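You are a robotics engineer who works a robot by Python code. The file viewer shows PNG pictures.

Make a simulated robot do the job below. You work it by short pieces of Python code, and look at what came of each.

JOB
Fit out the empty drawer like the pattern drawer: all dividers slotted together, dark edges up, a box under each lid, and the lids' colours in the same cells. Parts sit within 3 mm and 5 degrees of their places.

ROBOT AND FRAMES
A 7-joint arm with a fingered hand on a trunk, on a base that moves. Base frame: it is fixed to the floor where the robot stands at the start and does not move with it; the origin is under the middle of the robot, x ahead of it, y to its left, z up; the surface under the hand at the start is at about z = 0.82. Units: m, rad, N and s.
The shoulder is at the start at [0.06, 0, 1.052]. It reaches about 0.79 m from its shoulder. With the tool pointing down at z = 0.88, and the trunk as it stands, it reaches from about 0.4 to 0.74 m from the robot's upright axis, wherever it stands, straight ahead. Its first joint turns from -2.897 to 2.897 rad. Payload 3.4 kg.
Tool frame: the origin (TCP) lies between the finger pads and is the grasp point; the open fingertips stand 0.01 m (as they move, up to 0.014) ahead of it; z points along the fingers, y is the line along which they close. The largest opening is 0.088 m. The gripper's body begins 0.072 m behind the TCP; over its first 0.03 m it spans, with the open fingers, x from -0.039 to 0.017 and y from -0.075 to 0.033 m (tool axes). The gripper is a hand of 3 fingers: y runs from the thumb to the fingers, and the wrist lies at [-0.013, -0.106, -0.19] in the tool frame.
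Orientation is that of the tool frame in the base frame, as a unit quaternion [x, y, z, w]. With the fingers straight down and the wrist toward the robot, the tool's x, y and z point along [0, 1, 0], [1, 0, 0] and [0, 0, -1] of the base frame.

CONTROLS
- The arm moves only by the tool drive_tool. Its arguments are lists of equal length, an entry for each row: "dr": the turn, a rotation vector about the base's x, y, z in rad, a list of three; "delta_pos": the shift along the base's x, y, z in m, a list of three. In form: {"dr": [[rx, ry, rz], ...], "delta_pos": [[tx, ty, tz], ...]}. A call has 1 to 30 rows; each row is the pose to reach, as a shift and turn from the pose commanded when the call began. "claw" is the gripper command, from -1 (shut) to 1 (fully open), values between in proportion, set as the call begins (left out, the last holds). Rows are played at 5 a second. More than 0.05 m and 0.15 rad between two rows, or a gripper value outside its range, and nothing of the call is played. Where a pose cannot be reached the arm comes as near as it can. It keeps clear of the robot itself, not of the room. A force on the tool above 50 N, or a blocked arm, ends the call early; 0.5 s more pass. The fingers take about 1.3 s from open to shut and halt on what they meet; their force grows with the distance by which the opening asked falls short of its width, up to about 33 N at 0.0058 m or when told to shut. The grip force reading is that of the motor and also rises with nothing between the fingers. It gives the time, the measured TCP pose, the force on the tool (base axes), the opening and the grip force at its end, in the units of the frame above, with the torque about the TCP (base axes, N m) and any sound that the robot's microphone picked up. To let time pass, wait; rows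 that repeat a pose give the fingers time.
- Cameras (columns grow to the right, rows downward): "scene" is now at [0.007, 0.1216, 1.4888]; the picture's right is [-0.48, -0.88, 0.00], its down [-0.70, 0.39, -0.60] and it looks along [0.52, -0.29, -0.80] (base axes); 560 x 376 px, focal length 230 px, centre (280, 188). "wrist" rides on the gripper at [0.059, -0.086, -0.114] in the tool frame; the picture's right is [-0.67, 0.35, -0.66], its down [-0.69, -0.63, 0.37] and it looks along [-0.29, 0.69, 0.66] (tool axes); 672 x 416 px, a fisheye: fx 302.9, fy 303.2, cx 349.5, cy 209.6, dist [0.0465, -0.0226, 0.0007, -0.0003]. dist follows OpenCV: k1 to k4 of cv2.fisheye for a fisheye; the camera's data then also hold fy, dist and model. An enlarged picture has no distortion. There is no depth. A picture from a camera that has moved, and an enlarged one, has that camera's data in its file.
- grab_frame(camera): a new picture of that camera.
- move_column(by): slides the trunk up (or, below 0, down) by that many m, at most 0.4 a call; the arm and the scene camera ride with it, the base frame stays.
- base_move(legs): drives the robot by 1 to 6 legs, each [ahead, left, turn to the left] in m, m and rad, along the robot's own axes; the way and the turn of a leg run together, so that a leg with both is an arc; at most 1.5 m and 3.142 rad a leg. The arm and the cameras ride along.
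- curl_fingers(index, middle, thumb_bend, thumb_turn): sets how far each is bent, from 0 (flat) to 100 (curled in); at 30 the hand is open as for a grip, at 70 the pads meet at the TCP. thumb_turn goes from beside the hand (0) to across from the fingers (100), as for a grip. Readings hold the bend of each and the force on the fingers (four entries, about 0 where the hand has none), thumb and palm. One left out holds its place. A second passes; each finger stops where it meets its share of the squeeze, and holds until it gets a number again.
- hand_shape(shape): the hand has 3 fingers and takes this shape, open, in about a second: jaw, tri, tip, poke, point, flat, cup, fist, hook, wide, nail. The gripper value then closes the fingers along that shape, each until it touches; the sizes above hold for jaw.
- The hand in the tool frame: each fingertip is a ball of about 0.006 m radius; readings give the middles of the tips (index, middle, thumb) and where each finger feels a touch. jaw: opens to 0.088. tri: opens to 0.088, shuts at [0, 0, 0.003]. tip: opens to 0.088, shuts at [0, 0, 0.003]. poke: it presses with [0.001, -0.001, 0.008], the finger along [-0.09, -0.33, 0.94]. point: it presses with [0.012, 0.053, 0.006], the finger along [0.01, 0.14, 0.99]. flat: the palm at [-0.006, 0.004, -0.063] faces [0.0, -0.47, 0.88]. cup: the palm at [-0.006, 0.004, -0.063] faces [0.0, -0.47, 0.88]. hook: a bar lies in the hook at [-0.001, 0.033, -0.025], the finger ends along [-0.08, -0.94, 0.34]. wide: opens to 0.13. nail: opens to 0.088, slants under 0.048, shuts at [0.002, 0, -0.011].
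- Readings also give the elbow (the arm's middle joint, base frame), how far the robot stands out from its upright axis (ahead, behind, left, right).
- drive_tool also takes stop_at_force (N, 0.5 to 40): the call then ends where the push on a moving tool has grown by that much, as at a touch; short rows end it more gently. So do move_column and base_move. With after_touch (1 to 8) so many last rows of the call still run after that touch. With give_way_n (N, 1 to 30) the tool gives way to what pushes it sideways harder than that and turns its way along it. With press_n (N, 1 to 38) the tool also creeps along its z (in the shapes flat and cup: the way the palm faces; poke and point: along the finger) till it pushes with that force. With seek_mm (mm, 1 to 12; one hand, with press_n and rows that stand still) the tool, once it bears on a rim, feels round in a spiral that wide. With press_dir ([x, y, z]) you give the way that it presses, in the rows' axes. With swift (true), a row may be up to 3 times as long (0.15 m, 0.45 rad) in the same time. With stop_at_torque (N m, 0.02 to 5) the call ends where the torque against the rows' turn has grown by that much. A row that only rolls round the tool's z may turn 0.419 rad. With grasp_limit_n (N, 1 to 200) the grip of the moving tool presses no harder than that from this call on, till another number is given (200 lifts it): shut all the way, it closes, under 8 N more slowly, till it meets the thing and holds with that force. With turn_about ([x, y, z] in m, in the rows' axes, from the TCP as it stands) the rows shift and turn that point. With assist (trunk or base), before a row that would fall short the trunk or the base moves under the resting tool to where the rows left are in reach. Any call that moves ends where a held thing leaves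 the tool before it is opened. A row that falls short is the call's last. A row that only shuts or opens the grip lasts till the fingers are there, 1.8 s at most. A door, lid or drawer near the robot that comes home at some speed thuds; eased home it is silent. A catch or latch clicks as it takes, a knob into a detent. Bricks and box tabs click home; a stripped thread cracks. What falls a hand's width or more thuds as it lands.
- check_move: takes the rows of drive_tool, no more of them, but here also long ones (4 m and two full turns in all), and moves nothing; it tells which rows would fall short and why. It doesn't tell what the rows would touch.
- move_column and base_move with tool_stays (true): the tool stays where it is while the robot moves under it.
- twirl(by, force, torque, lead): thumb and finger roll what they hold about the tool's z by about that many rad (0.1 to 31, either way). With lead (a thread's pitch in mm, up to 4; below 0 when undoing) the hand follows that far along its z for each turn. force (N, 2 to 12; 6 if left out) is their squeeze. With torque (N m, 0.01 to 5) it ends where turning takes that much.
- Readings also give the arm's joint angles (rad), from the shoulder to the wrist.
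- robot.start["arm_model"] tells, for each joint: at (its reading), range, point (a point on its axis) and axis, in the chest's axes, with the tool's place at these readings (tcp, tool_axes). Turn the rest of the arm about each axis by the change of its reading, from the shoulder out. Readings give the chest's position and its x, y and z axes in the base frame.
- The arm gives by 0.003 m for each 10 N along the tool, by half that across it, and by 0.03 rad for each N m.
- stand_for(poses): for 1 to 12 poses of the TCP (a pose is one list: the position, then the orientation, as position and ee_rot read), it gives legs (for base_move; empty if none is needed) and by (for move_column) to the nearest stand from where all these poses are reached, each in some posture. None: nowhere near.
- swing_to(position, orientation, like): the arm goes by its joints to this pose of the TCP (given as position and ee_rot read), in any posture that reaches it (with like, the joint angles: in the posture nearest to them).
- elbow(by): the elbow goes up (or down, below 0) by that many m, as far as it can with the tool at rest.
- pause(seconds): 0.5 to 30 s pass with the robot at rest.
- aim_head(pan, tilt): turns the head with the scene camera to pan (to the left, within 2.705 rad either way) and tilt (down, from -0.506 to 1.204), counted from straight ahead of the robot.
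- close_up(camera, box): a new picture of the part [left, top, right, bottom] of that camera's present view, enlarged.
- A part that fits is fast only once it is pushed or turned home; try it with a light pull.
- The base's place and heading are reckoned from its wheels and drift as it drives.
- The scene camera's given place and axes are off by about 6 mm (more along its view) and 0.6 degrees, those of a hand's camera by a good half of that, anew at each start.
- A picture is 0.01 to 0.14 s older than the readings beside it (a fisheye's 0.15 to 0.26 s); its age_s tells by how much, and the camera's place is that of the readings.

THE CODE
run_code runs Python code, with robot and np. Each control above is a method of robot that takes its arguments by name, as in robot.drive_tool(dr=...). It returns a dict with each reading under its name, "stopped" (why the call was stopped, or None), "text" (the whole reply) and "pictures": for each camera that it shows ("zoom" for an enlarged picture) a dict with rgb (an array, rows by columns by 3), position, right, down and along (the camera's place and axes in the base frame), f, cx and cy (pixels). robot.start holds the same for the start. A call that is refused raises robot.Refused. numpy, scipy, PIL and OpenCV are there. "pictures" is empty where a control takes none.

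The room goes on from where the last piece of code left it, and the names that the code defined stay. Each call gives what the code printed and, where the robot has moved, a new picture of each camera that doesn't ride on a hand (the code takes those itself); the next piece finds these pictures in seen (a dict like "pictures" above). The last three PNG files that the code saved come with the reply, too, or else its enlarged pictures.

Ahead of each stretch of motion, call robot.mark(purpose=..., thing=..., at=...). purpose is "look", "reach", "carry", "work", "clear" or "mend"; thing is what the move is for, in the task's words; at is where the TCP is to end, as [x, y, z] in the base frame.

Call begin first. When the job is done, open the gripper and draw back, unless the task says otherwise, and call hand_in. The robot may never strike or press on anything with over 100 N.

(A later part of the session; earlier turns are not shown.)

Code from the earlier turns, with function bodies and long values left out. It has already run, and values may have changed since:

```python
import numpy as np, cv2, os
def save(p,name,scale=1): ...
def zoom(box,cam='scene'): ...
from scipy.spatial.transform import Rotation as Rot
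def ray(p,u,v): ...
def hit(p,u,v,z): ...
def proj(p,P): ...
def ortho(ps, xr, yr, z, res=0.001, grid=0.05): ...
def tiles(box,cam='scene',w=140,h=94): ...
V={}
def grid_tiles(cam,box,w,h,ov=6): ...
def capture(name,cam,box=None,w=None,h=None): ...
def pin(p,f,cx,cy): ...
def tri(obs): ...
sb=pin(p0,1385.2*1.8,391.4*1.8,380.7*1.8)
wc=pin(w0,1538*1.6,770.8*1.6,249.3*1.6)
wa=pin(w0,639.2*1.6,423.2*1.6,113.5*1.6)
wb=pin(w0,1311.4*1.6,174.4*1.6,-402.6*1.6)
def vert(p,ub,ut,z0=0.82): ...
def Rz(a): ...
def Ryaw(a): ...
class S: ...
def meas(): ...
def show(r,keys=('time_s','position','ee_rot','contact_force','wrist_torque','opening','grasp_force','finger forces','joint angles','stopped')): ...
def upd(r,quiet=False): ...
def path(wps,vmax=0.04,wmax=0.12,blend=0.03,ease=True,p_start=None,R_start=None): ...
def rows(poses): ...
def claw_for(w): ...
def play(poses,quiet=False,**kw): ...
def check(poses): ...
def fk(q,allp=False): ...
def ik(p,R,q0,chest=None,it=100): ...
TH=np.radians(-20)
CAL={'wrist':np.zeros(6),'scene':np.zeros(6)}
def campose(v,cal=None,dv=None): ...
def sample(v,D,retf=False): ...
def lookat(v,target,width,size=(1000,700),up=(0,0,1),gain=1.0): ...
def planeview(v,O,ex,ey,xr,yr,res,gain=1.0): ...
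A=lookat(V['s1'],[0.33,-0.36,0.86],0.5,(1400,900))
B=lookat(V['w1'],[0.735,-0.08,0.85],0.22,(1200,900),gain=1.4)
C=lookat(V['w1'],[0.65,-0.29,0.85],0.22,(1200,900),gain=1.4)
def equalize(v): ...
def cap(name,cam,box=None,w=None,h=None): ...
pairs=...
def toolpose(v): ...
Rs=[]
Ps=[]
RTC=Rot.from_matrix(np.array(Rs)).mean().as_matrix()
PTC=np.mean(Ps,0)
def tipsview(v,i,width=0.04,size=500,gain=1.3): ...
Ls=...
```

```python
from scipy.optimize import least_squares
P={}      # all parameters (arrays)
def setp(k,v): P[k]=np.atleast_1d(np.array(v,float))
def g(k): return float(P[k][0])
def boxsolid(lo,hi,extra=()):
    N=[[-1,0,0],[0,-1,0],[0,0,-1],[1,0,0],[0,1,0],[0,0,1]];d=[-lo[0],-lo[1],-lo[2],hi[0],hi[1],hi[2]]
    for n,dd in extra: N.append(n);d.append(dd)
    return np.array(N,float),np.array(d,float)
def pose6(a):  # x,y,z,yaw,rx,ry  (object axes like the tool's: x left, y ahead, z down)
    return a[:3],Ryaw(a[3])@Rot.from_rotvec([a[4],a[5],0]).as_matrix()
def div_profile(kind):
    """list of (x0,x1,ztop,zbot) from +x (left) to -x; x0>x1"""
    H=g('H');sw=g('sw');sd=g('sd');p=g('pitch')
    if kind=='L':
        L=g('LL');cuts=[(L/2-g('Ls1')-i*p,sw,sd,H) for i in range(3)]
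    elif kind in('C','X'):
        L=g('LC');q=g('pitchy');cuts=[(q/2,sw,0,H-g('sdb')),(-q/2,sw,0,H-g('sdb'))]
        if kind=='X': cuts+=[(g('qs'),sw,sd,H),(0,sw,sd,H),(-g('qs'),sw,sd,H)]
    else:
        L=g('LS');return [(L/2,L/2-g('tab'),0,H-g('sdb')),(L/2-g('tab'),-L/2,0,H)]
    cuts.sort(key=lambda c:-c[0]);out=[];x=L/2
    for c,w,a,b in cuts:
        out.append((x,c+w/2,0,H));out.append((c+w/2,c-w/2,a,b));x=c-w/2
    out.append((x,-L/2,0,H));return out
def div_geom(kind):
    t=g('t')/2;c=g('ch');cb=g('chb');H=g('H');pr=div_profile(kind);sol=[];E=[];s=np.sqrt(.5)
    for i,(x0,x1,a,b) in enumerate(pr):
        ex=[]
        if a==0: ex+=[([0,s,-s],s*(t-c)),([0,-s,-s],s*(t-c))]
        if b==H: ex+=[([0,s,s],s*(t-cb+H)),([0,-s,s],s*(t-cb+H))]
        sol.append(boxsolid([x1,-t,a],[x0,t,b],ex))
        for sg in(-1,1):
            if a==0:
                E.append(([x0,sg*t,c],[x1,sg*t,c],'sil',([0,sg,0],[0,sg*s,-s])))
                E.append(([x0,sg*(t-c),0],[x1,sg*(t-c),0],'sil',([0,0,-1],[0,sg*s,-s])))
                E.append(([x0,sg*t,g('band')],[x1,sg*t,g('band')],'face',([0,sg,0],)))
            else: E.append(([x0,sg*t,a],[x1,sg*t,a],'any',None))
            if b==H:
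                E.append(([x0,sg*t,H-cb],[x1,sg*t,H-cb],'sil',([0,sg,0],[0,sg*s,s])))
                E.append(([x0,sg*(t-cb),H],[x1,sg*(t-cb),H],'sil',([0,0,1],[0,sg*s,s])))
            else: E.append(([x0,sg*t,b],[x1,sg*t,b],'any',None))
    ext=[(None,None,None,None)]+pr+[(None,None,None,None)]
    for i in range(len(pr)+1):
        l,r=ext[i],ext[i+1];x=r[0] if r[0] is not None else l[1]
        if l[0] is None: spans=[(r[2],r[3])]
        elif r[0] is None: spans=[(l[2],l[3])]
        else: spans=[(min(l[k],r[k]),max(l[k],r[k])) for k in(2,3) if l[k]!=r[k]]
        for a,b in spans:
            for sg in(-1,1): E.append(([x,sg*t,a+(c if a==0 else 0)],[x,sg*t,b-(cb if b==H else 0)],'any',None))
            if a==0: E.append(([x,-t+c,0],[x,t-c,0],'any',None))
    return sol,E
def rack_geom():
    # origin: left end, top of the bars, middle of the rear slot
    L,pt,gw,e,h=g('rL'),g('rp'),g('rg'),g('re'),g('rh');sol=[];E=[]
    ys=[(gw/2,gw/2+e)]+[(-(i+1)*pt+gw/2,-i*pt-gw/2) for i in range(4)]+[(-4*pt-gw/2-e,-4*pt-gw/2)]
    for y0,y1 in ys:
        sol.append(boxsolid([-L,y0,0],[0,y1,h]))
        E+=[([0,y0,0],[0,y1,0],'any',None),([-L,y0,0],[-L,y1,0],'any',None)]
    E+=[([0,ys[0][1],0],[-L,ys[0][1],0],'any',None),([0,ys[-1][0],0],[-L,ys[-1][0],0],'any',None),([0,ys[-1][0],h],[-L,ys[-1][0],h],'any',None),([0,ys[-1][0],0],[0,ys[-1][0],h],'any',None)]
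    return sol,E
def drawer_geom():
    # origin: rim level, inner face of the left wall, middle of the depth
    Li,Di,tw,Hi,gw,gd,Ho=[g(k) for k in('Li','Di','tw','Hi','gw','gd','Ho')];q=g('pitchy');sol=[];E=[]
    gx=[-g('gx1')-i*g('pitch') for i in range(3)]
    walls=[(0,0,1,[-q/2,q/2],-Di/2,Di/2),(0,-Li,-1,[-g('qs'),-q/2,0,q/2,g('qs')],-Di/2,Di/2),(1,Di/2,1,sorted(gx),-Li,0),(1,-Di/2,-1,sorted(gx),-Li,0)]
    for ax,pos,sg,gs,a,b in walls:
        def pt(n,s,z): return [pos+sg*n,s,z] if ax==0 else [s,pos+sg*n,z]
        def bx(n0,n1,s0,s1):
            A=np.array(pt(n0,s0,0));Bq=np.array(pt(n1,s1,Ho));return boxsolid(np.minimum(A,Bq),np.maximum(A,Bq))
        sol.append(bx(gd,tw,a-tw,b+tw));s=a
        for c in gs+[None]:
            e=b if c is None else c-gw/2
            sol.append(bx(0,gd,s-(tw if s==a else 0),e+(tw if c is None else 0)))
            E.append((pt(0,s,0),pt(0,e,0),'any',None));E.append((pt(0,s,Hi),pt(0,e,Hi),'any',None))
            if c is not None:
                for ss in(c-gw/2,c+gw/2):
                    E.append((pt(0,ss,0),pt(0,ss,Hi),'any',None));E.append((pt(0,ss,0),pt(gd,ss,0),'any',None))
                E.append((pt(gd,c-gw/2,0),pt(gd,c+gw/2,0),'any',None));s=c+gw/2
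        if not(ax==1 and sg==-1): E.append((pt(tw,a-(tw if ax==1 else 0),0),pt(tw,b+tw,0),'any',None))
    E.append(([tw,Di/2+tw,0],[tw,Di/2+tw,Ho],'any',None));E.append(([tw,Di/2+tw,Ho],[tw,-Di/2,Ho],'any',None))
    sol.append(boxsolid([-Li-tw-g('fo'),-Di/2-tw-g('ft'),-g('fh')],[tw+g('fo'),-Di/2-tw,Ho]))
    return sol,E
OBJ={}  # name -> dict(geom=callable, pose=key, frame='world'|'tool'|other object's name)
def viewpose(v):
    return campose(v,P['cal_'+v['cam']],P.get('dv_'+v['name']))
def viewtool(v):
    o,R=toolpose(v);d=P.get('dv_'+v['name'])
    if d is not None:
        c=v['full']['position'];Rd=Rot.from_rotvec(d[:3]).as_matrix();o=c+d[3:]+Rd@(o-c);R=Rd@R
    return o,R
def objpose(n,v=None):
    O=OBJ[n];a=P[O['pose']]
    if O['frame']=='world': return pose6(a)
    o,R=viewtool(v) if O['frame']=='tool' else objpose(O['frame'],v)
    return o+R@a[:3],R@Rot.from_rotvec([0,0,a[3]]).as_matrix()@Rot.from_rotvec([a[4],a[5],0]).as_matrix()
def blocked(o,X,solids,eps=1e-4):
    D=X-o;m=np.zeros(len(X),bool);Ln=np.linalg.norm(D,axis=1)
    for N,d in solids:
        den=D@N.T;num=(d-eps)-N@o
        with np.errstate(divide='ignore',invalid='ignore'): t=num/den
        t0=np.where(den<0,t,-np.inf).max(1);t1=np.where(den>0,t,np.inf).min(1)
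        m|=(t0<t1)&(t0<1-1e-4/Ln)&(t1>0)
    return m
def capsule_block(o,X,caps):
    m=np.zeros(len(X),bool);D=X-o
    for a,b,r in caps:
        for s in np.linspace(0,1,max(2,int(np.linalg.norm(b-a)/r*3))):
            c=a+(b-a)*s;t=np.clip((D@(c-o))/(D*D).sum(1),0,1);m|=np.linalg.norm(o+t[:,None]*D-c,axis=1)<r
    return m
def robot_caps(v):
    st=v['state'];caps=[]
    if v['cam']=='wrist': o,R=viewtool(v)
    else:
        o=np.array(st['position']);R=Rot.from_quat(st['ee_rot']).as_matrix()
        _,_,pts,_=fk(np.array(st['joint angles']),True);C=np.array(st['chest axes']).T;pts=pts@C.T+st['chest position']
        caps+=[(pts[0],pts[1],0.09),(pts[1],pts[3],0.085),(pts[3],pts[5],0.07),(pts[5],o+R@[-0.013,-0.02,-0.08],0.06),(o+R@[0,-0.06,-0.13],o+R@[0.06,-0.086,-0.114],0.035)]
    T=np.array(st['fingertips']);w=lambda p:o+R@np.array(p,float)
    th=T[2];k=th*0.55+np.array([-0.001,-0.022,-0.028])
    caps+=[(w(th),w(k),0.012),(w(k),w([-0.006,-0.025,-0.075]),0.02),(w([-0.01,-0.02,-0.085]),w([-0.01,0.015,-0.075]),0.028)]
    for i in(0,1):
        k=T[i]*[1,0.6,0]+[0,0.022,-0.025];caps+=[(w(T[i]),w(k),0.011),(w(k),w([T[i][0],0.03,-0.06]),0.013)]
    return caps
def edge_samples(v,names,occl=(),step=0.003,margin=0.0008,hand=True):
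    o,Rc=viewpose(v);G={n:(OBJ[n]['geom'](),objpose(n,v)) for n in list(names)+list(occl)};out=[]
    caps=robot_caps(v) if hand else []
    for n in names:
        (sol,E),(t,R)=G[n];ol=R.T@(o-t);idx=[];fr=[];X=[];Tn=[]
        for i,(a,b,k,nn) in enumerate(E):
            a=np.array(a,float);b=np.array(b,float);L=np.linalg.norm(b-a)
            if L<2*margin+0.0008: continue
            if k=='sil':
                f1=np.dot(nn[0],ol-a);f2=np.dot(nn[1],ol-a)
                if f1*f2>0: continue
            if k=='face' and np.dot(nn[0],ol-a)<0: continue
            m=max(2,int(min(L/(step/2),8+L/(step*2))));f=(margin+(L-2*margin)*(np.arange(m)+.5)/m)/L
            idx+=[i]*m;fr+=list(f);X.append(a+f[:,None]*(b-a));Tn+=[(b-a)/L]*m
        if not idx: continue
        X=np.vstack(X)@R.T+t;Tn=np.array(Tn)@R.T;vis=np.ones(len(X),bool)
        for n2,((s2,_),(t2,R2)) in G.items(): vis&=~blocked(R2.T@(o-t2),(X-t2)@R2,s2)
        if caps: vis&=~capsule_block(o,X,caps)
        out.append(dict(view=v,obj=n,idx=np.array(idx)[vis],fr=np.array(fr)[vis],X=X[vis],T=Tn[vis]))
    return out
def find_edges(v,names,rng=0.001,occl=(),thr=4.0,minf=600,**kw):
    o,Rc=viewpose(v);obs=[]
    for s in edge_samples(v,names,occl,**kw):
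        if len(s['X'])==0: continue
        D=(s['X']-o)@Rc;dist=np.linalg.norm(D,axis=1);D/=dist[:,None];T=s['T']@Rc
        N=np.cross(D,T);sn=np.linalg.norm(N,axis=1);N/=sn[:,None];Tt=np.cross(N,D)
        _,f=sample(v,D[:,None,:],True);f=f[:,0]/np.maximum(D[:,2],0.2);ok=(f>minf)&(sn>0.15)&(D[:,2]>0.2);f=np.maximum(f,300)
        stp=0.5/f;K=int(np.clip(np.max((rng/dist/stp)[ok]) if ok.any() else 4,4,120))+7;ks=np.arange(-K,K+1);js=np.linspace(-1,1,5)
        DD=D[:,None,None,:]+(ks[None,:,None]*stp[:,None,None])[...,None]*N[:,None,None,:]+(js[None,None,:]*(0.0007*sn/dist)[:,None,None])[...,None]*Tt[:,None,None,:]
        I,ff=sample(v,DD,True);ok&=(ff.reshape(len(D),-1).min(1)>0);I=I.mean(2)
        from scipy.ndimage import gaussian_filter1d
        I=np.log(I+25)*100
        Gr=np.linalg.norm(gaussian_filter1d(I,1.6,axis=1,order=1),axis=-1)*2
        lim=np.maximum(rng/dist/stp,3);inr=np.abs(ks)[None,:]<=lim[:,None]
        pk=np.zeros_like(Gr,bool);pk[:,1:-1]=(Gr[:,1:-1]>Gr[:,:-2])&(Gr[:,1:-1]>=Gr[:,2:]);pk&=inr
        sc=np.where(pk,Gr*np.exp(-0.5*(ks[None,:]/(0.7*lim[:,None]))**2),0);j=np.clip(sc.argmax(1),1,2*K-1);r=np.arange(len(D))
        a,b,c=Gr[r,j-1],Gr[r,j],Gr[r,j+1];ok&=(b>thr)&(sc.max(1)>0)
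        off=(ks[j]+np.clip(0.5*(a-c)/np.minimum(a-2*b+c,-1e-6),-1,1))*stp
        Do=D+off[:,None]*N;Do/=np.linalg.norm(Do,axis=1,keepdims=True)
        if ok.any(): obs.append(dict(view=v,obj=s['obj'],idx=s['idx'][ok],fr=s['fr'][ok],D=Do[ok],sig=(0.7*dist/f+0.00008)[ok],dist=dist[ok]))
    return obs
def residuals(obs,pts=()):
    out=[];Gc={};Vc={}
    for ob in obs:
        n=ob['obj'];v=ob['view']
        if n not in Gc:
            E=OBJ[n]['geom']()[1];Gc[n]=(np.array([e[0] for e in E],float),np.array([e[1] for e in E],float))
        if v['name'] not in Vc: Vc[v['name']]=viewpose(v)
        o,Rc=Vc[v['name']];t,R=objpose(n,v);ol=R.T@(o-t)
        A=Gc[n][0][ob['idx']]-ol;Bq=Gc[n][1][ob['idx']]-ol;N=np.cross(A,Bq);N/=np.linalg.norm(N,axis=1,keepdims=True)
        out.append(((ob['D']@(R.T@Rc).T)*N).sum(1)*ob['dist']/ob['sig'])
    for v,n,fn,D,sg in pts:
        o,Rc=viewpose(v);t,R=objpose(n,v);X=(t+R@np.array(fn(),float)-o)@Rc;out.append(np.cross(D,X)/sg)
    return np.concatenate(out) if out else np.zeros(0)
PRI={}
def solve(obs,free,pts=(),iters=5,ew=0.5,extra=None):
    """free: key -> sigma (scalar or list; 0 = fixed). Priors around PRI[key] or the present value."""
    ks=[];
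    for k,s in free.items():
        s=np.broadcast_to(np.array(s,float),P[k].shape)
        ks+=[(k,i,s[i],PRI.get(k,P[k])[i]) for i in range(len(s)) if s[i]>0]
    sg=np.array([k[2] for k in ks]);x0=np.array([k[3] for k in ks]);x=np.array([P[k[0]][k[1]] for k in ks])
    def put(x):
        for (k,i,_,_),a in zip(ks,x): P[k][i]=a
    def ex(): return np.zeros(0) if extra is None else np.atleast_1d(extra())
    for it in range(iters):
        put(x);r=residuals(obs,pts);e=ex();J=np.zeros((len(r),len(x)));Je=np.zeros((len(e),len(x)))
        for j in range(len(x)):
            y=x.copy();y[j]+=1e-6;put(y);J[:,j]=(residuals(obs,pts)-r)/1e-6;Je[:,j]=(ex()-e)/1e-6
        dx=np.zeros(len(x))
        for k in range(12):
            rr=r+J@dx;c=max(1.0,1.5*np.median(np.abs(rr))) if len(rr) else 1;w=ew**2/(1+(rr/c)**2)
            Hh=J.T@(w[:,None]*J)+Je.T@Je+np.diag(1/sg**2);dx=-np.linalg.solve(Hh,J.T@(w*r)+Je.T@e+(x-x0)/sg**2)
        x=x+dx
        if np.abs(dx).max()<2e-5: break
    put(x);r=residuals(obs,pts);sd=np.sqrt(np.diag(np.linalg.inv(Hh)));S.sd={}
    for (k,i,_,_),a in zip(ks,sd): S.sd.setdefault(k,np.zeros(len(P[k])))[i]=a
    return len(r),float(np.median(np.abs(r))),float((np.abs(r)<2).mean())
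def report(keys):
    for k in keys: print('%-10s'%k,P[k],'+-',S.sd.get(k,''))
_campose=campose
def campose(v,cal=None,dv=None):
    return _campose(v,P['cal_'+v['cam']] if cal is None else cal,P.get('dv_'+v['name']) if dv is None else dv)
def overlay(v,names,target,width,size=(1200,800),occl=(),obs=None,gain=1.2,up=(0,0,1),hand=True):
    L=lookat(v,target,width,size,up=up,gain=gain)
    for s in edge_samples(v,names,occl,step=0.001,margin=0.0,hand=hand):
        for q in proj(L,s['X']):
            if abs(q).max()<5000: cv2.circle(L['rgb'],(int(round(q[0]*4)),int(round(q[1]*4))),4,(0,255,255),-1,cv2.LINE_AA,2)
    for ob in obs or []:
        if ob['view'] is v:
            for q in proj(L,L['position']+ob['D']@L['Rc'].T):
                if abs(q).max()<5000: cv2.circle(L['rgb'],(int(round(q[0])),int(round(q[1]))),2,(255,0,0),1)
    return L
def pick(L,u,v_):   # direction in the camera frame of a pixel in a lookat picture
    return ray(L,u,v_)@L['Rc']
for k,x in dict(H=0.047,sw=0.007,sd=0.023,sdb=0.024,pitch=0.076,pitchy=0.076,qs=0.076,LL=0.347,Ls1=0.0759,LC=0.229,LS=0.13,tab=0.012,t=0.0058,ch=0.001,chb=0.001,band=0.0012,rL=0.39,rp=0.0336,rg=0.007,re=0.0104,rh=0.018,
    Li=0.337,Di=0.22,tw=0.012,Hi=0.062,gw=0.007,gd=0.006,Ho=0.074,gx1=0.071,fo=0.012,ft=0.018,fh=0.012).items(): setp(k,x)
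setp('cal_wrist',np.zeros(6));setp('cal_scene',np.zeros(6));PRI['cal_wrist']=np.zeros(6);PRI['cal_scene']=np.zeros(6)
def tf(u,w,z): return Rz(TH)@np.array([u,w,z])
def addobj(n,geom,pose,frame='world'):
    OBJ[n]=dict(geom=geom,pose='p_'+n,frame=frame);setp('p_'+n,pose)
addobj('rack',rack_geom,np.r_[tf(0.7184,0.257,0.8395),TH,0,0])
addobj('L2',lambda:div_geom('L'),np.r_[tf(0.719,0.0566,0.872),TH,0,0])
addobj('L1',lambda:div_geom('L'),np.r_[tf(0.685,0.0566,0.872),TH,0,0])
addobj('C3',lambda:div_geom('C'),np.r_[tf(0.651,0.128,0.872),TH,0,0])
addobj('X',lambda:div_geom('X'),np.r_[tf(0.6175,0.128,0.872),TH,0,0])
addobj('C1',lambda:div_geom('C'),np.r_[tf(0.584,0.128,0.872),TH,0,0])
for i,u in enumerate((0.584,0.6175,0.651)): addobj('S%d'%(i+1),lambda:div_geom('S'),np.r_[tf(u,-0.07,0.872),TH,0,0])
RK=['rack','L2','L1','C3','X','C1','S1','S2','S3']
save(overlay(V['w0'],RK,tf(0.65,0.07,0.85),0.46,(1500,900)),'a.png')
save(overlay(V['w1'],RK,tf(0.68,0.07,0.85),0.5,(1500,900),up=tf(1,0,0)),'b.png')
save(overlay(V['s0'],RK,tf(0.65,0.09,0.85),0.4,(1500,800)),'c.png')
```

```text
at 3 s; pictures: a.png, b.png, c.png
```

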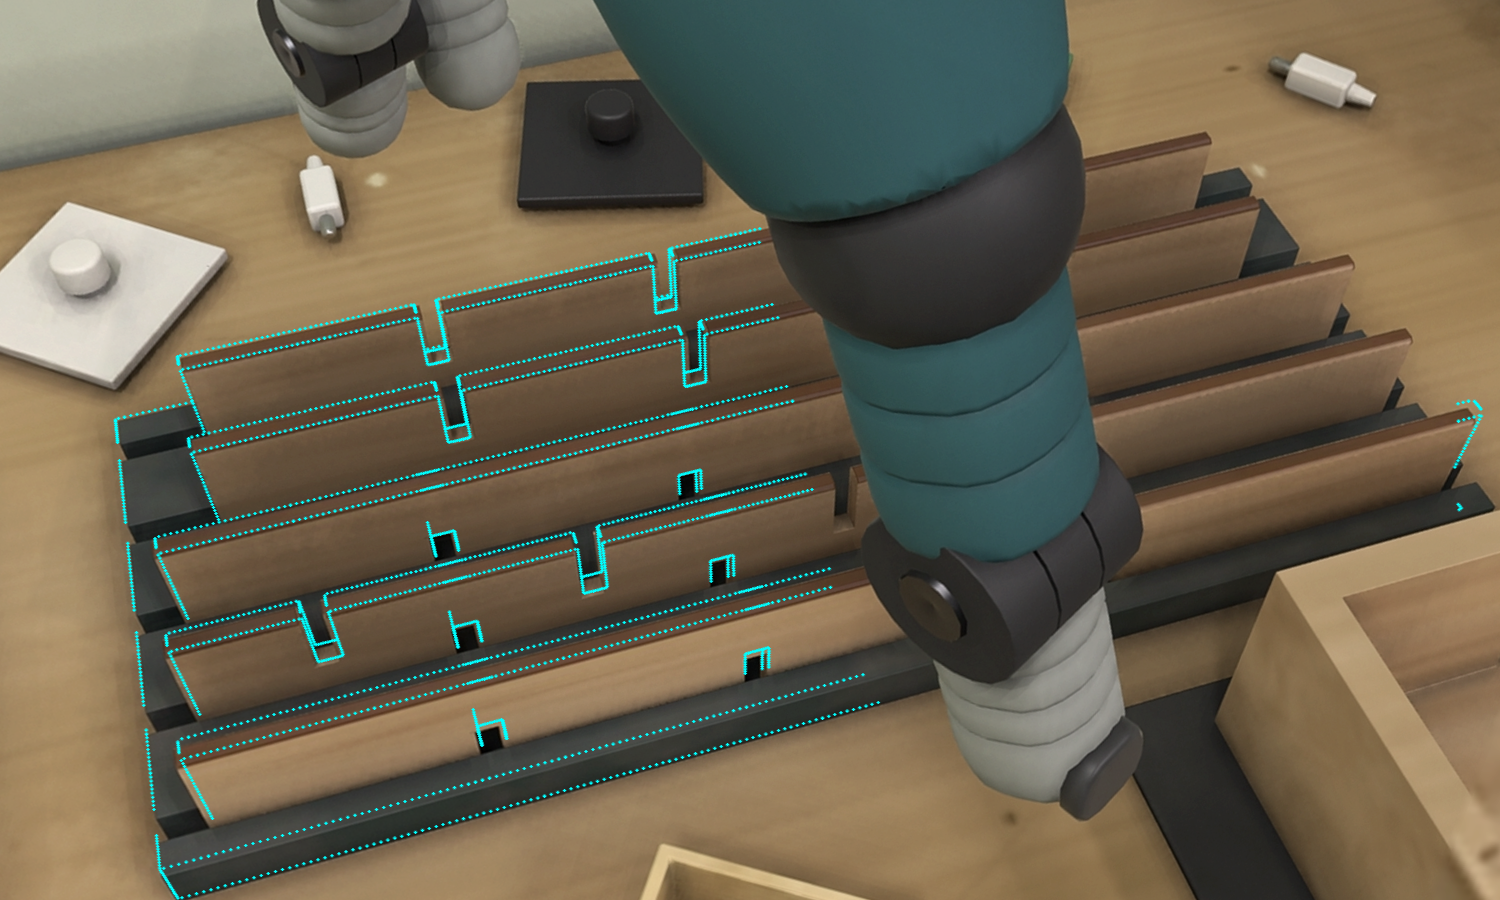

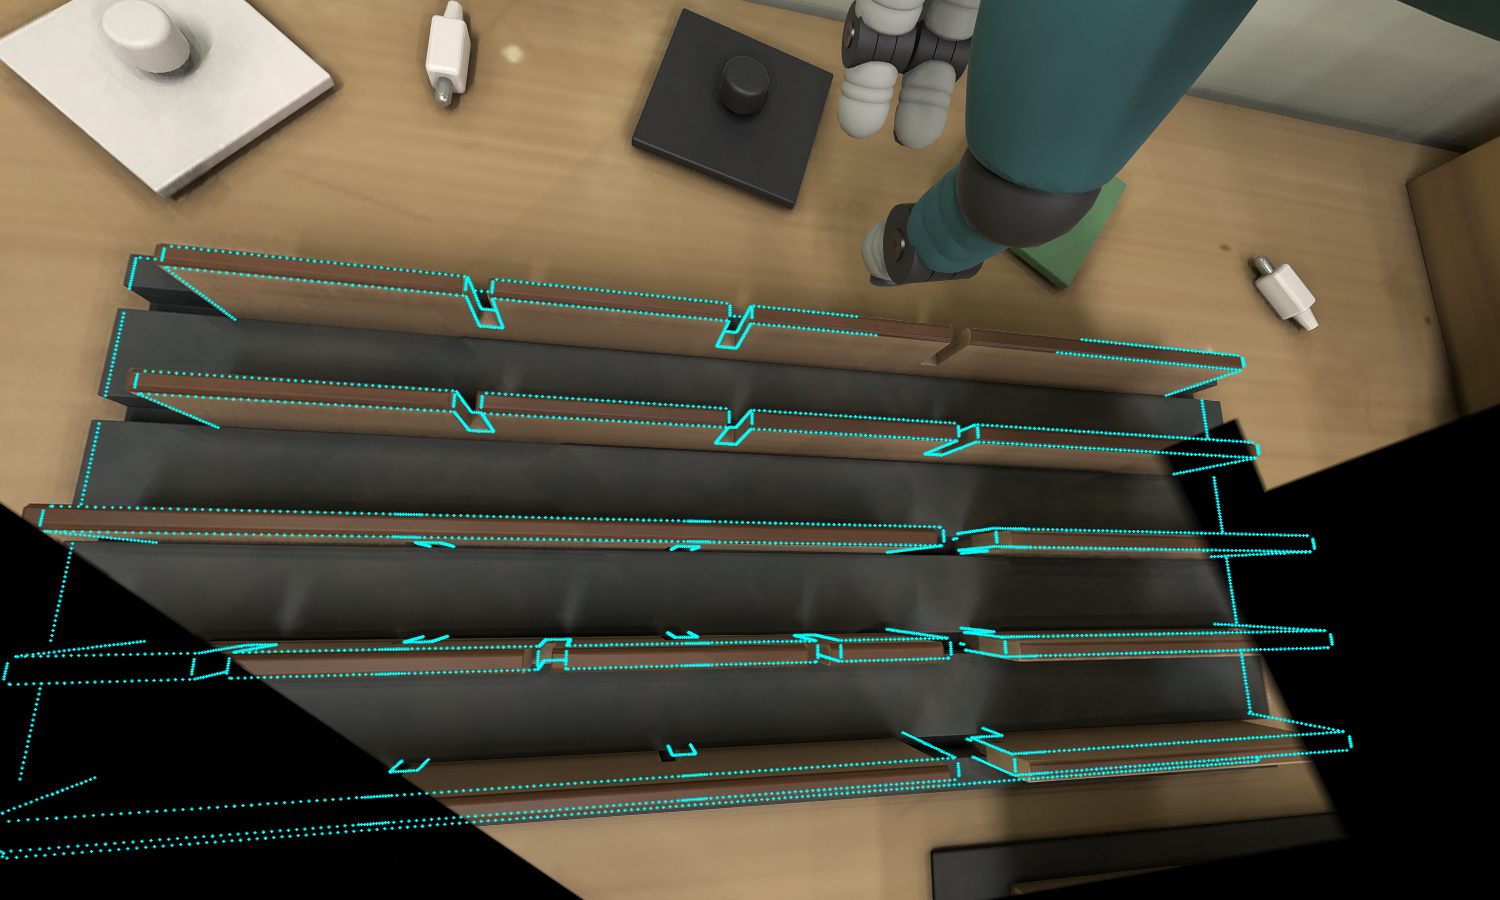

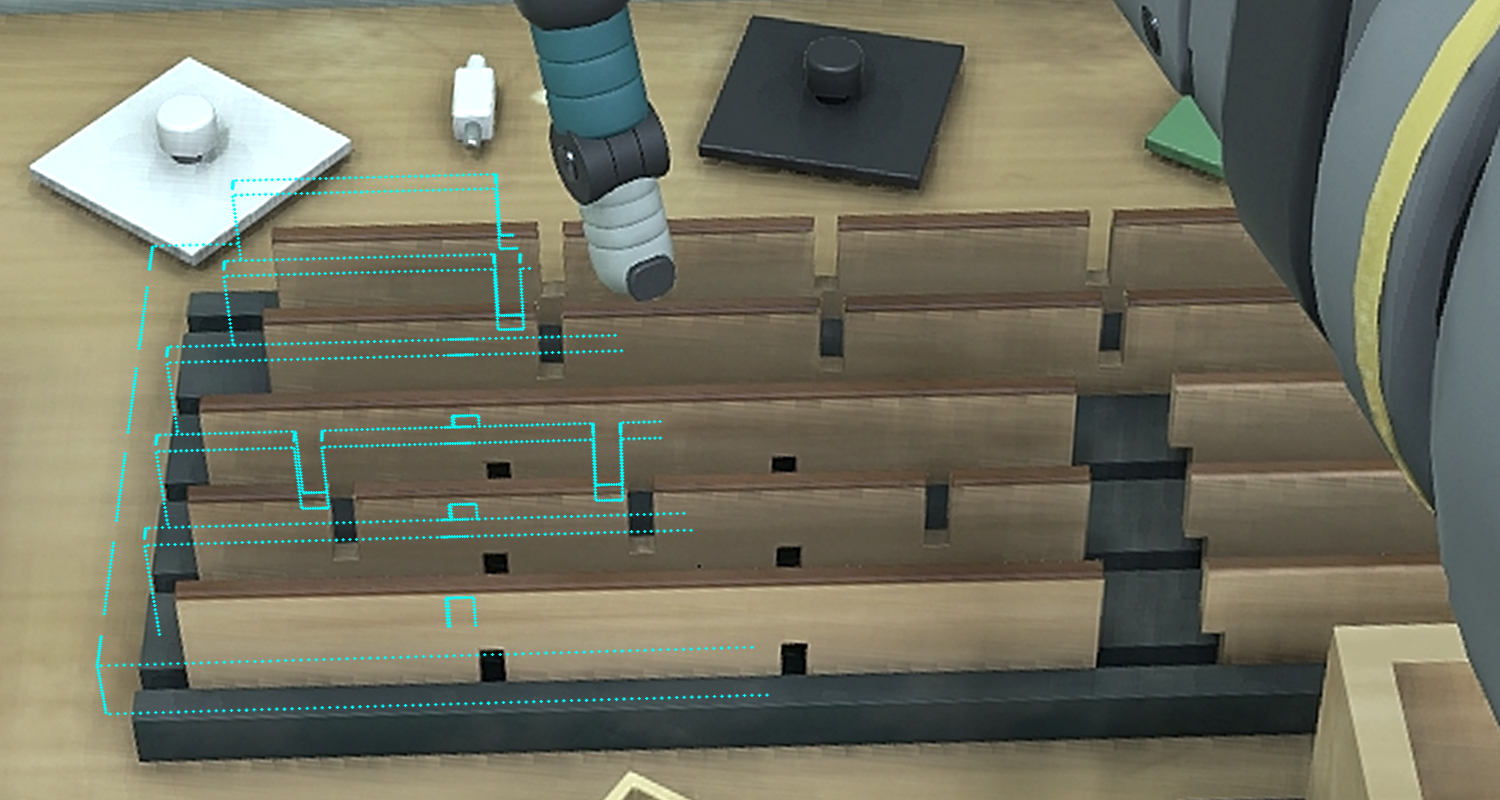

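```python
_dg=div_geom
def div_geom(kind):
    sol,E=_dg(kind);pr=div_profile(kind);H=g('H')
    for (N,d),(x0,x1,a,b) in zip(sol,pr):
        if a!=0 or b!=H:
            d[0]+=0.001
            if kind!='S': d[3]+=0.001
    return sol,E
def robot_caps(v):
    st=v['state'];caps=[]
    if v['cam']=='wrist': o,R=viewtool(v)
    else:
        o=np.array(st['position']);R=Rot.from_quat(st['ee_rot']).as_matrix()
        _,_,pts,_=fk(np.array(st['joint angles']),True);C=np.array(st['chest axes']).T;pts=pts@C.T+st['chest position']
        caps+=[(pts[0],pts[1],0.06),(pts[1],pts[3],0.06),(pts[3],pts[5],0.05),(pts[5],o+R@[-0.013,-0.02,-0.08],0.035)]
    T=np.array(st['fingertips']);w=lambda p:o+R@np.array(p,float)
    th=T[2];k=th*[1,0.6,1]+np.array([-0.001,-0.016,-0.026])
    caps+=[(w(th),w(k),0.009),(w(k),w([-0.004,-0.02,-0.065]),0.011)]
    for i in(0,1):
        k=T[i]*[1,0.6,0]+[0,0.018,-0.025];caps+=[(w(T[i]),w(k),0.008),(w(k),w([T[i][0],0.03,-0.06]),0.009)]
    return caps
Ls=lookat(V['s0'],tf(0.65,0.09,0.85),0.4,(1500,800))
def mp(L,n,fn,u,v_,sg=0.0005): return (L['view'],n,fn,pick(L,u,v_),sg)
pts=[mp(Ls,'L2',lambda:[g('LL')/2,-g('t')/2,g('band')],272,241),mp(Ls,'L2',lambda:[g('LL')/2-g('Ls1')-2*g('pitch')+g('sw')/2,-g('t')/2,g('sd')],1087,283),
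 mp(Ls,'C1',lambda:[g('LC')/2,-g('t')/2,g('band')],176,598),mp(Ls,'C1',lambda:[-g('LC')/2,-g('t')/2,g('band')],1103,578),
 mp(Ls,'rack',lambda:[0,-4*g('rp')-g('rg')/2-g('re'),0],134,708),mp(Ls,'rack',lambda:[0,-4*g('rp')-g('rg')/2-g('re'),g('rh')],140,761)]
SCAL=[0.008]*3+[0.005,0.005,0.008];WCAL=[0.004]*3+[0.003]*3;SDV=[0.0015]*3+[0.0007]*3
print(solve([],{'cal_scene':SCAL},pts,ew=1));report(['cal_scene'])
for n in('w0','w1'): setp('dv_'+n,np.zeros(6));PRI['dv_'+n]=np.zeros(6)
pts+=[mp(Ls,n,lambda:[g('LS')/2,-g('t')/2,g('band')],*q) for n,q in(('S3',(1171,388)),('S2',(1188,477)),('S1',(1203,573)))]
print(solve([],{'p_S%d'%i:[0.01,0.01,0,0,0,0] for i in(1,2,3)},pts[-3:],ew=1))
free={'cal_wrist':WCAL,'cal_scene':SCAL,'dv_w0':SDV,'dv_w1':SDV,'p_rack':[0.005]*3+[0.01,0,0]}
for n in RK[1:]: free['p_'+n]=[0.003]*3+[0.005,0.01,0.0005]
for k in('LL','LC','LS','Ls1','pitch','pitchy','qs','sd','sdb','rL','rp','re','rh','tab'): free[k]=0.003
VS=[V[n] for n in('w0','w1','s0','s1')]
for rng in(0.003,0.002,0.0012,0.0008,0.0006):
    if rng<0.001: free.update(t=0.0005,sw=0.0005,band=0.0005,ch=0.0003,rg=0.001)
    obs=sum([find_edges(v,RK,rng) for v in VS],[])
    print(rng,solve(obs,free,iters=3))
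report(free)
save(overlay(V['w0'],RK,tf(0.65,0.07,0.85),0.46,(1500,900)),'a.png')
save(overlay(V['w1'],RK,tf(0.68,0.07,0.85),0.5,(1500,900),up=tf(1,0,0)),'b.png')
save(overlay(V['s0'],RK,tf(0.65,0.09,0.85),0.4,(1500,800)),'c.png')
```

```text
(18, 0.5871484668923156, 0.7777777777777778)
cal_scene  [ 0.0075 -0.0103 -0.0054 -0.0004 -0.0055 -0.0002] +- [0.0039 0.0041 0.0026 0.0037 0.0037 0.0024]
(9, 0.00531228350510865, 1.0)
0.003 (4540, 0.4660233998797296, 0.8751101321585903)
0.002 (4567, 0.44557543199760613, 0.9235822202758923)
0.0012 (4532, 0.4416017202247091, 0.9472639011473963)
0.0008 (4472, 0.18877447562825433, 0.9792039355992844)
0.0006 (4457, 0.1706561570907624, 0.994166479694862)
cal_wrist  [ 0.0042 -0.001   0.0017  0.0013  0.003   0.001 ] +- [0.0017 0.0018 0.0015 0.0011 0.0012 0.0012]
cal_scene  [ 0.0079 -0.0081 -0.0047 -0.0023 -0.0058  0.0022] +- [0.002  0.0017 0.0014 0.0018 0.0019 0.0023]
dv_w0      [ 0.0006  0.     -0.0006  0.0002  0.0003  0.0002] +- [0.0012 0.0013 0.0011 0.0006 0.0006 0.0006]
dv_w1      [-0.0003 -0.0003  0.0009 -0.0004 -0.0003 -0.0003] +- [0.0012 0.0013 0.0011 0.0006 0.0006 0.0006]
p_rack     [ 0.7629 -0.0051  0.8386 -0.3502  0.      0.    ] +- [0.0024 0.0014 0.001  0.0017 0.     0.    ]
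p_L2       [ 0.6941 -0.1928  0.8722 -0.3503 -0.0073 -0.0002] +- [0.001  0.001  0.001  0.0017 0.0049 0.0005]
p_L1       [ 0.6623 -0.1812  0.8721 -0.3501 -0.0048 -0.0002] +- [0.001  0.001  0.001  0.0017 0.0049 0.0005]
p_C3       [ 0.655  -0.102   0.8719 -0.3505 -0.0035 -0.    ] +- [0.001  0.001  0.001  0.0017 0.0045 0.0005]
p_X        [ 0.624  -0.0906  0.8708 -0.3503 -0.0081  0.0003] +- [0.001  0.001  0.001  0.0017 0.0043 0.0005]
p_C1       [ 0.5912 -0.0786  0.8719 -0.3501 -0.0018 -0.0003] +- [0.001  0.001  0.001  0.0018 0.0048 0.0005]
p_S1       [ 0.5212 -0.2699  0.8722 -0.3499 -0.0113  0.    ] +- [0.001  0.001  0.001  0.0034 0.0077 0.0005]
p_S2       [ 0.556  -0.2823  0.8707 -0.3495  0.0026  0.    ] +- [0.0013 0.0022 0.0022 0.0045 0.0099 0.0005]
p_S3       [ 0.586  -0.2904  0.8746 -0.3475  0.0089 -0.    ] +- [0.001  0.0012 0.0012 0.0042 0.0078 0.0005]
LL         [0.3449] +- [0.0009]
LC         [0.2292] +- [0.0006]
LS         [0.1274] +- [0.0007]
Ls1        [0.0764] +- [0.0002]
pitch      [0.076] +- [0.0002]
pitchy     [0.076] +- [0.0002]
qs         [0.0762] +- [0.0002]
sd         [0.023] +- [0.0002]
sdb        [0.0249] +- [0.0002]
rL         [0.3907] +- [0.0012]
rp         [0.034] +- [0.0012]
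re         [0.0107] +- [0.0024]
rh         [0.0152] +- [0.0002]
tab        [0.0141] +- [0.0011]
t          [0.006] +- [0.0001]
sw         [0.0065] +- [0.0001]
band       [0.0017] +- [0.0002]
ch         [0.0011] +- [0.0002]
rg         [0.007] +- [0.001]
at 3 s; pictures: a.png, b.png, c.png
```

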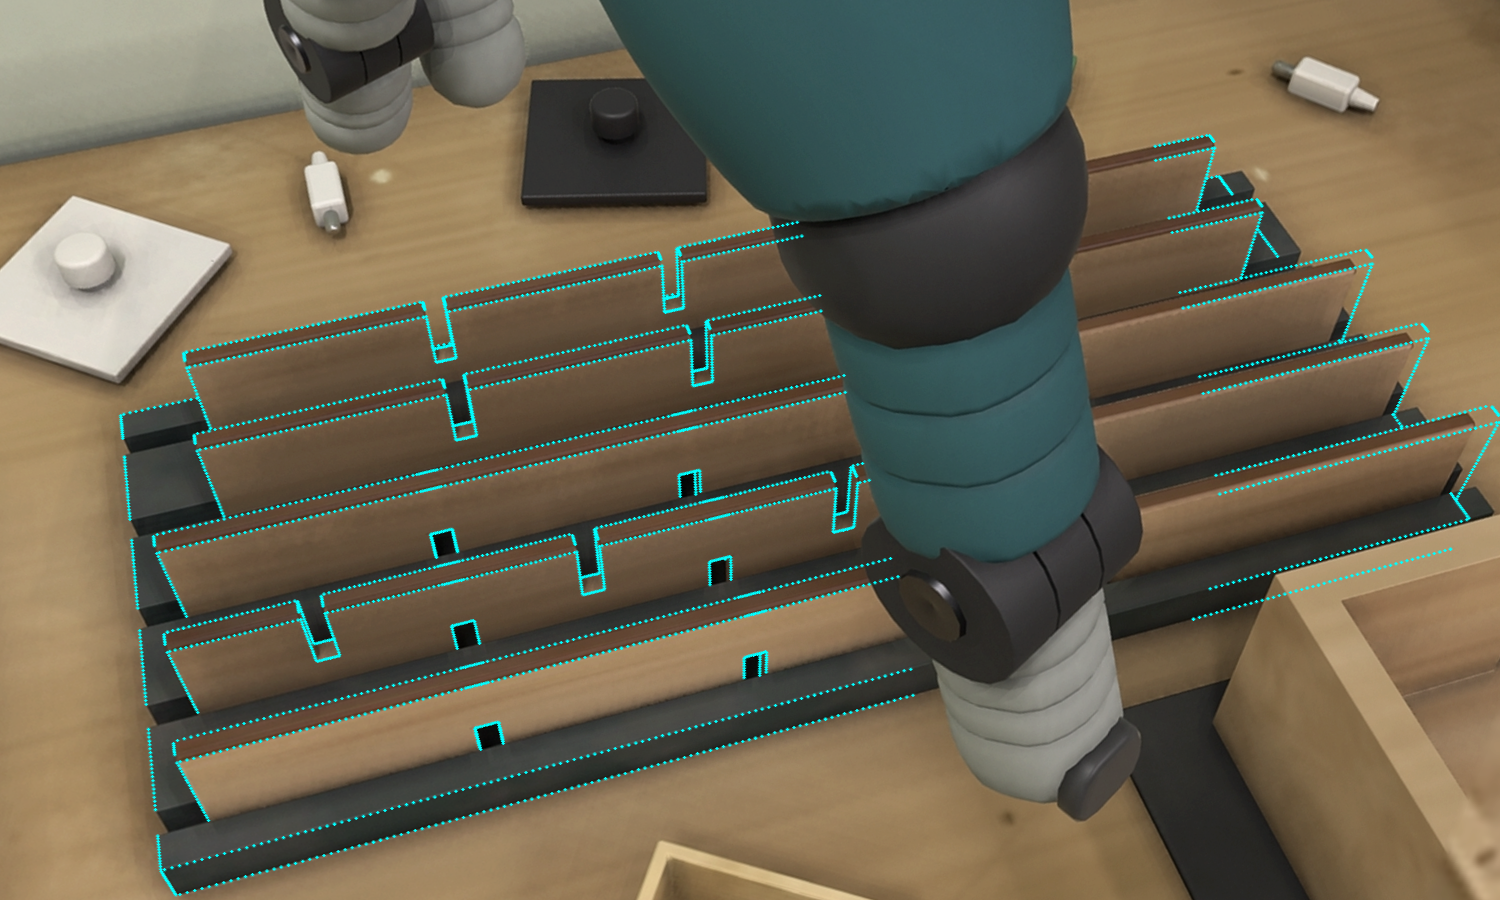

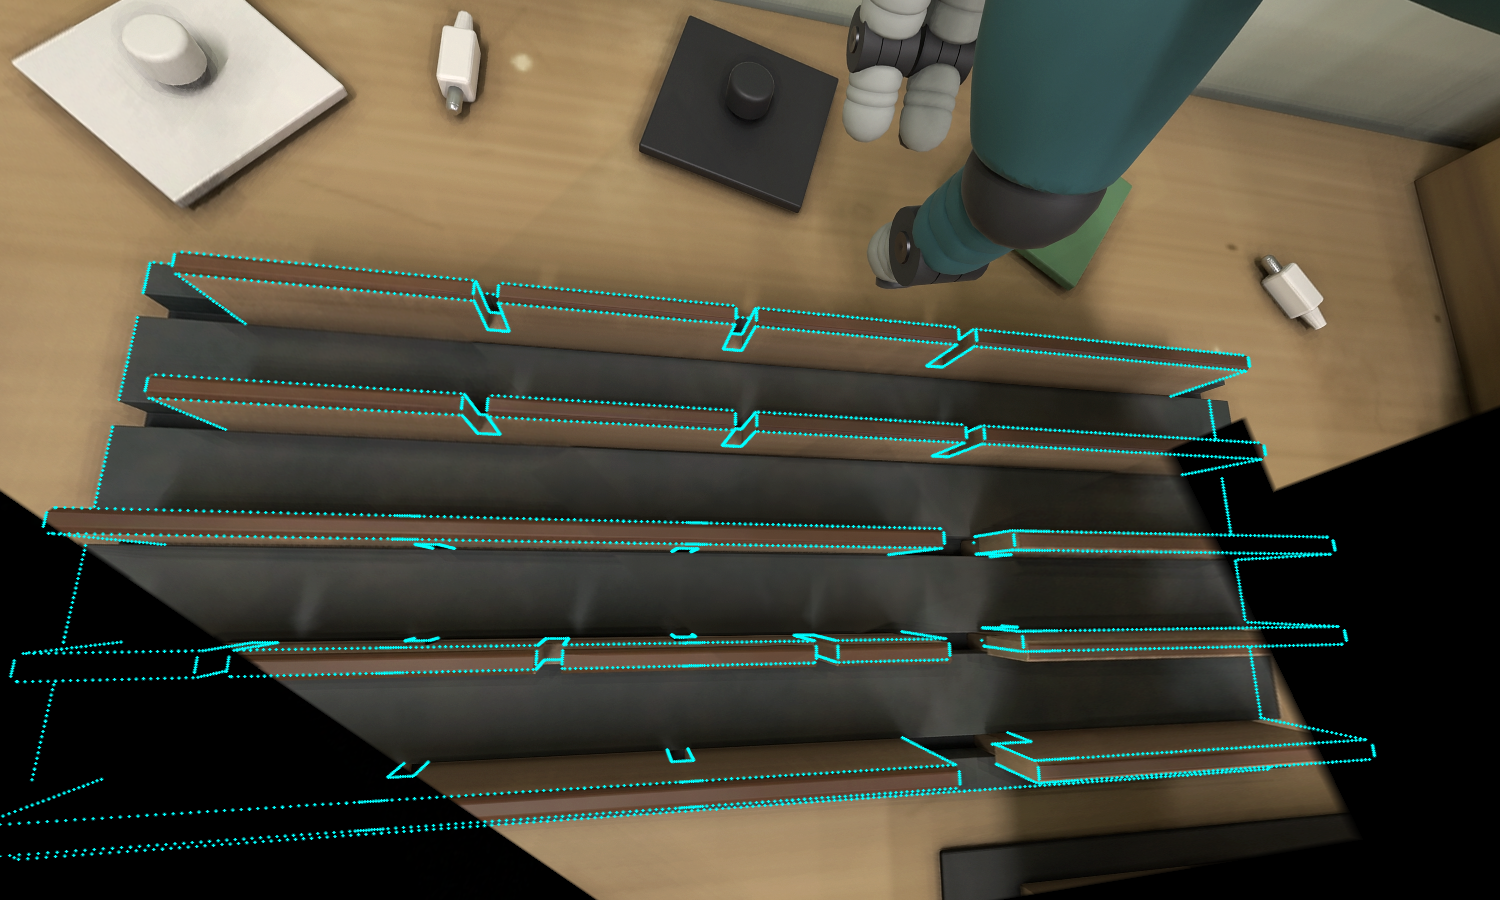

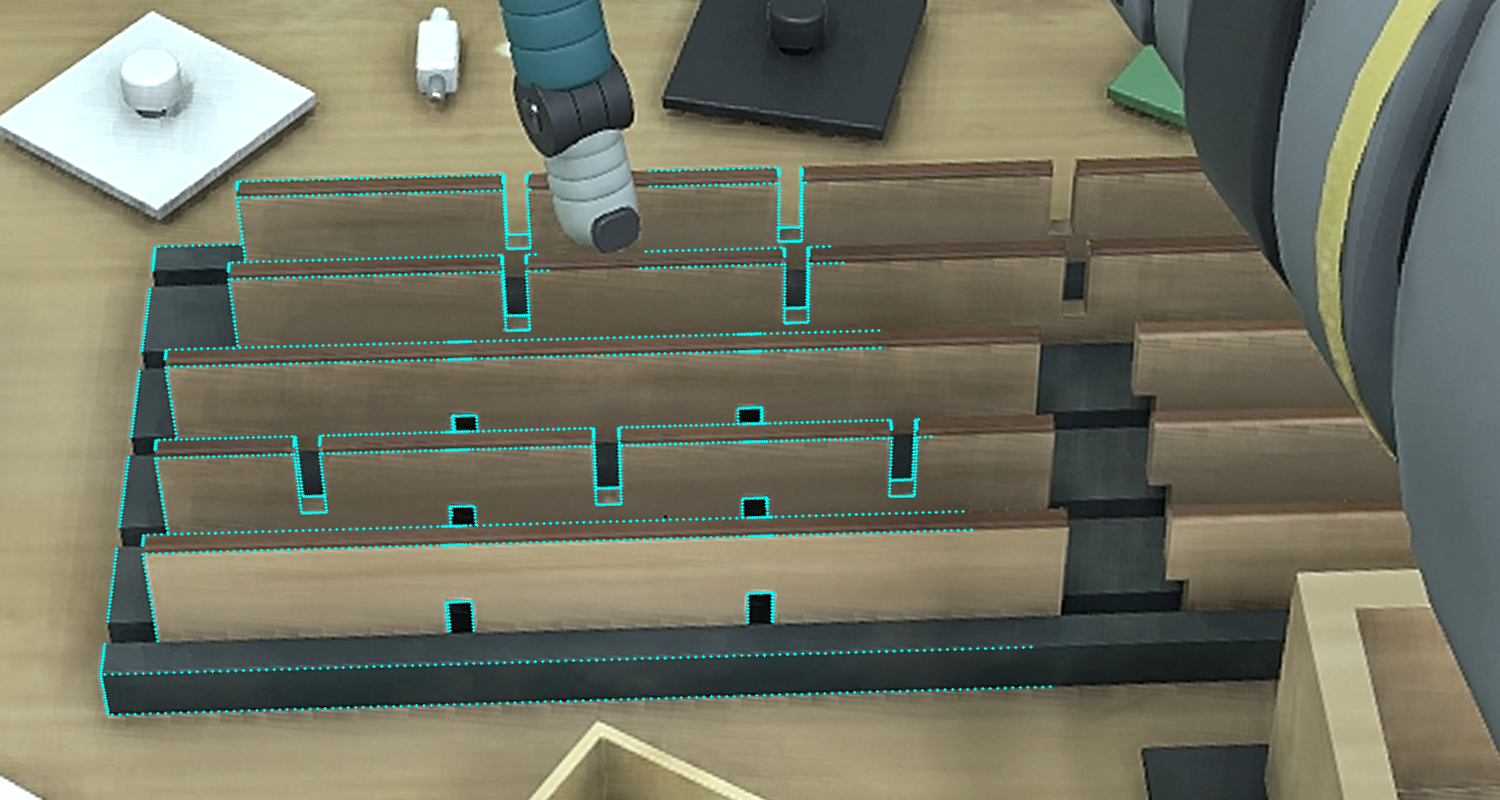

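```python
def pk(p,v,u,v_):
    f=v['full'];return ray(p,u,v_)@np.stack([f['right'],f['down'],f['along']],1)
addobj('D',drawer_geom,np.r_[tf(0.41,-0.045,0.897),TH,0,0])
pts=[mp(A,'D',lambda:[-g('Li'),g('Di')/2,0],933,97),mp(A,'D',lambda:[-g('Li')-g('tw'),g('Di')/2+g('tw'),0],937,70),mp(A,'D',lambda:[-g('Li'),g('Di')/2,g('Hi')],921,223),
 mp(A,'D',lambda:[-g('gx1')-2*g('pitch')+g('gw')/2,g('Di')/2,0],680,204),mp(A,'D',lambda:[-g('gx1')+g('gw')/2,g('Di')/2,0],324,372),mp(A,'D',lambda:[-g('Li'),-g('qs')+g('gw')/2,0],1268,364),mp(A,'D',lambda:[-g('Li'),g('qs')+g('gw')/2,0],986,137),
 (V['s0'],'D',lambda:[g('tw'),g('Di')/2+g('tw'),0],pk(sb,V['s0'],921,367),0.0005),(V['s0'],'D',lambda:[g('tw'),g('Di')/2+g('tw'),g('Ho')],pk(sb,V['s0'],908,515),0.0005),
 (V['w0'],'D',lambda:[g('tw'),g('Di')/2+g('tw'),0],pk(wa,V['w0'],629,805),0.0005),(V['w0'],'D',lambda:[g('tw'),g('Di')/2+g('tw'),g('Ho')],pk(wa,V['w0'],517,800),0.0005),(V['w0'],'D',lambda:[0,g('Di')/2,0],pk(wa,V['w0'],626,862),0.0005)]
fD={'p_D':[0.02]*3+[0.05,0,0],'Li':0.005,'Di':0.005,'tw':0.003,'Hi':0.01,'Ho':0.01,'gx1':0.005}
print(solve([],fD,pts,ew=1));report(fD)
setp('LS',0.122);setp('rL',0.398)
for i,u in enumerate((0.582,0.616,0.650)):
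    q=Rz(-TH)@P['p_S%d'%(i+1)][:3];P['p_S%d'%(i+1)][:]=np.r_[tf(u,q[1]+0.0027,0.872),TH,0,0]
free.update(fD);free['p_D']=[0.003]*3+[0.01,0,0];ALL=RK+['D']
for rng in(0.002,0.0012,0.0008,0.0006):
    if rng<0.001: free.update(gw=0.001,gd=0.001)
    obs=sum([find_edges(v,ALL,rng) for v in VS],[])
    print(rng,solve(obs,free,iters=3))
report(free)
save(overlay(V['s1'],ALL,[0.33,-0.36,0.86],0.5,(1500,900)),'a.png')
save(overlay(V['s0'],ALL,[0.36,-0.2,0.86],0.3,(900,1000)),'b.png')
save(overlay(V['w0'],ALL,[0.5,-0.27,0.86],0.3,(1200,800)),'c.png')
```

```text
(36, 0.20575275374695723, 0.8333333333333334)
p_D        [ 0.3704 -0.1834  0.8981 -0.3474  0.      0.    ] +- [0.0007 0.0009 0.0011 0.0019 0.     0.    ]
Li         [0.3389] +- [0.0007]
Di         [0.2212] +- [0.0011]
tw         [0.0122] +- [0.0004]
Hi         [0.0657] +- [0.0008]
Ho         [0.0742] +- [0.0011]
gx1        [0.0715] +- [0.0007]
0.002 (5737, 0.1854427928743199, 0.9370751263726687)
0.0012 (5712, 0.17645017168151694, 0.9642857142857143)
0.0008 (5691, 0.1644204602290146, 0.984009840098401)
0.0006 (5680, 0.15487967128215888, 0.9954225352112676)
cal_wrist  [ 0.0029 -0.0031  0.0012  0.0015  0.0026  0.0013] +- [0.0016 0.0014 0.0015 0.001  0.0011 0.0012]
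cal_scene  [ 0.007  -0.0082 -0.0047 -0.0024 -0.0062  0.0027] +- [0.001  0.0013 0.0013 0.0015 0.0013 0.0022]
dv_w0      [ 0.0007 -0.0001 -0.0006  0.0003  0.0002  0.0006] +- [0.0011 0.0013 0.0011 0.0006 0.0006 0.0006]
dv_w1      [-0.0001  0.0001  0.0009 -0.0005 -0.0002 -0.0006] +- [0.0011 0.0013 0.0011 0.0006 0.0006 0.0006]
p_rack     [ 0.7626 -0.0048  0.8384 -0.35    0.      0.    ] +- [0.0024 0.0013 0.001  0.0016 0.     0.    ]
p_L2       [ 0.6941 -0.1926  0.8717 -0.3502 -0.0014 -0.0003] +- [0.001  0.001  0.001  0.0017 0.0047 0.0005]
p_L1       [ 0.6622 -0.181   0.8717 -0.3499  0.0001 -0.0004] +- [0.0009 0.0009 0.001  0.0016 0.0048 0.0005]
p_C3       [ 0.655  -0.1017  0.8715 -0.3502  0.      0.    ] +- [0.001  0.001  0.001  0.0017 0.0043 0.0005]
p_X        [ 0.6239 -0.0904  0.8706 -0.3497 -0.0026  0.0005] +- [0.0009 0.001  0.001  0.0017 0.0044 0.0005]
p_C1       [ 0.5911 -0.0783  0.8718 -0.3498  0.0007 -0.0004] +- [0.0009 0.001  0.001  0.0017 0.0047 0.0005]
p_S1       [ 0.5226 -0.2661  0.8719 -0.3492 -0.0009  0.    ] +- [0.0009 0.001  0.001  0.0034 0.0075 0.0005]
p_S2       [ 0.5547 -0.2779  0.8717 -0.3513  0.0034  0.    ] +- [0.0012 0.0021 0.0021 0.0042 0.0093 0.0005]
p_S3       [ 0.5865 -0.2895  0.8719 -0.3487  0.0018 -0.    ] +- [0.0009 0.0011 0.0011 0.0041 0.0078 0.0005]
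LL         [0.3449] +- [0.0008]
LC         [0.2292] +- [0.0006]
LS         [0.1193] +- [0.0006]
Ls1        [0.0764] +- [0.0002]
pitch      [0.076] +- [0.0002]
pitchy     [0.076] +- [0.0002]
qs         [0.0762] +- [0.0002]
sd         [0.023] +- [0.0002]
sdb        [0.0248] +- [0.0002]
rL         [0.3998] +- [0.0009]
rp         [0.034] +- [0.0012]
re         [0.0105] +- [0.0024]
rh         [0.0152] +- [0.0002]
tab        [0.0147] +- [0.0011]
t          [0.006] +- [0.]
sw         [0.0065] +- [0.0001]
band       [0.0017] +- [0.0002]
ch         [0.0012] +- [0.0002]
rg         [0.007] +- [0.001]
p_D        [ 0.3705 -0.1818  0.8992 -0.3504  0.      0.    ] +- [0.001  0.001  0.001  0.0016 0.     0.    ]
Li         [0.3385] +- [0.0009]
Di         [0.2222] +- [0.0006]
tw         [0.0119] +- [0.0001]
Hi         [0.0656] +- [0.0003]
Ho         [0.0735] +- [0.0004]
gx1        [0.0731] +- [0.0003]
gw         [0.0068] +- [0.0001]
gd         [0.0069] +- [0.0002]
at 3 s; pictures: a.png, b.png, c.png
```

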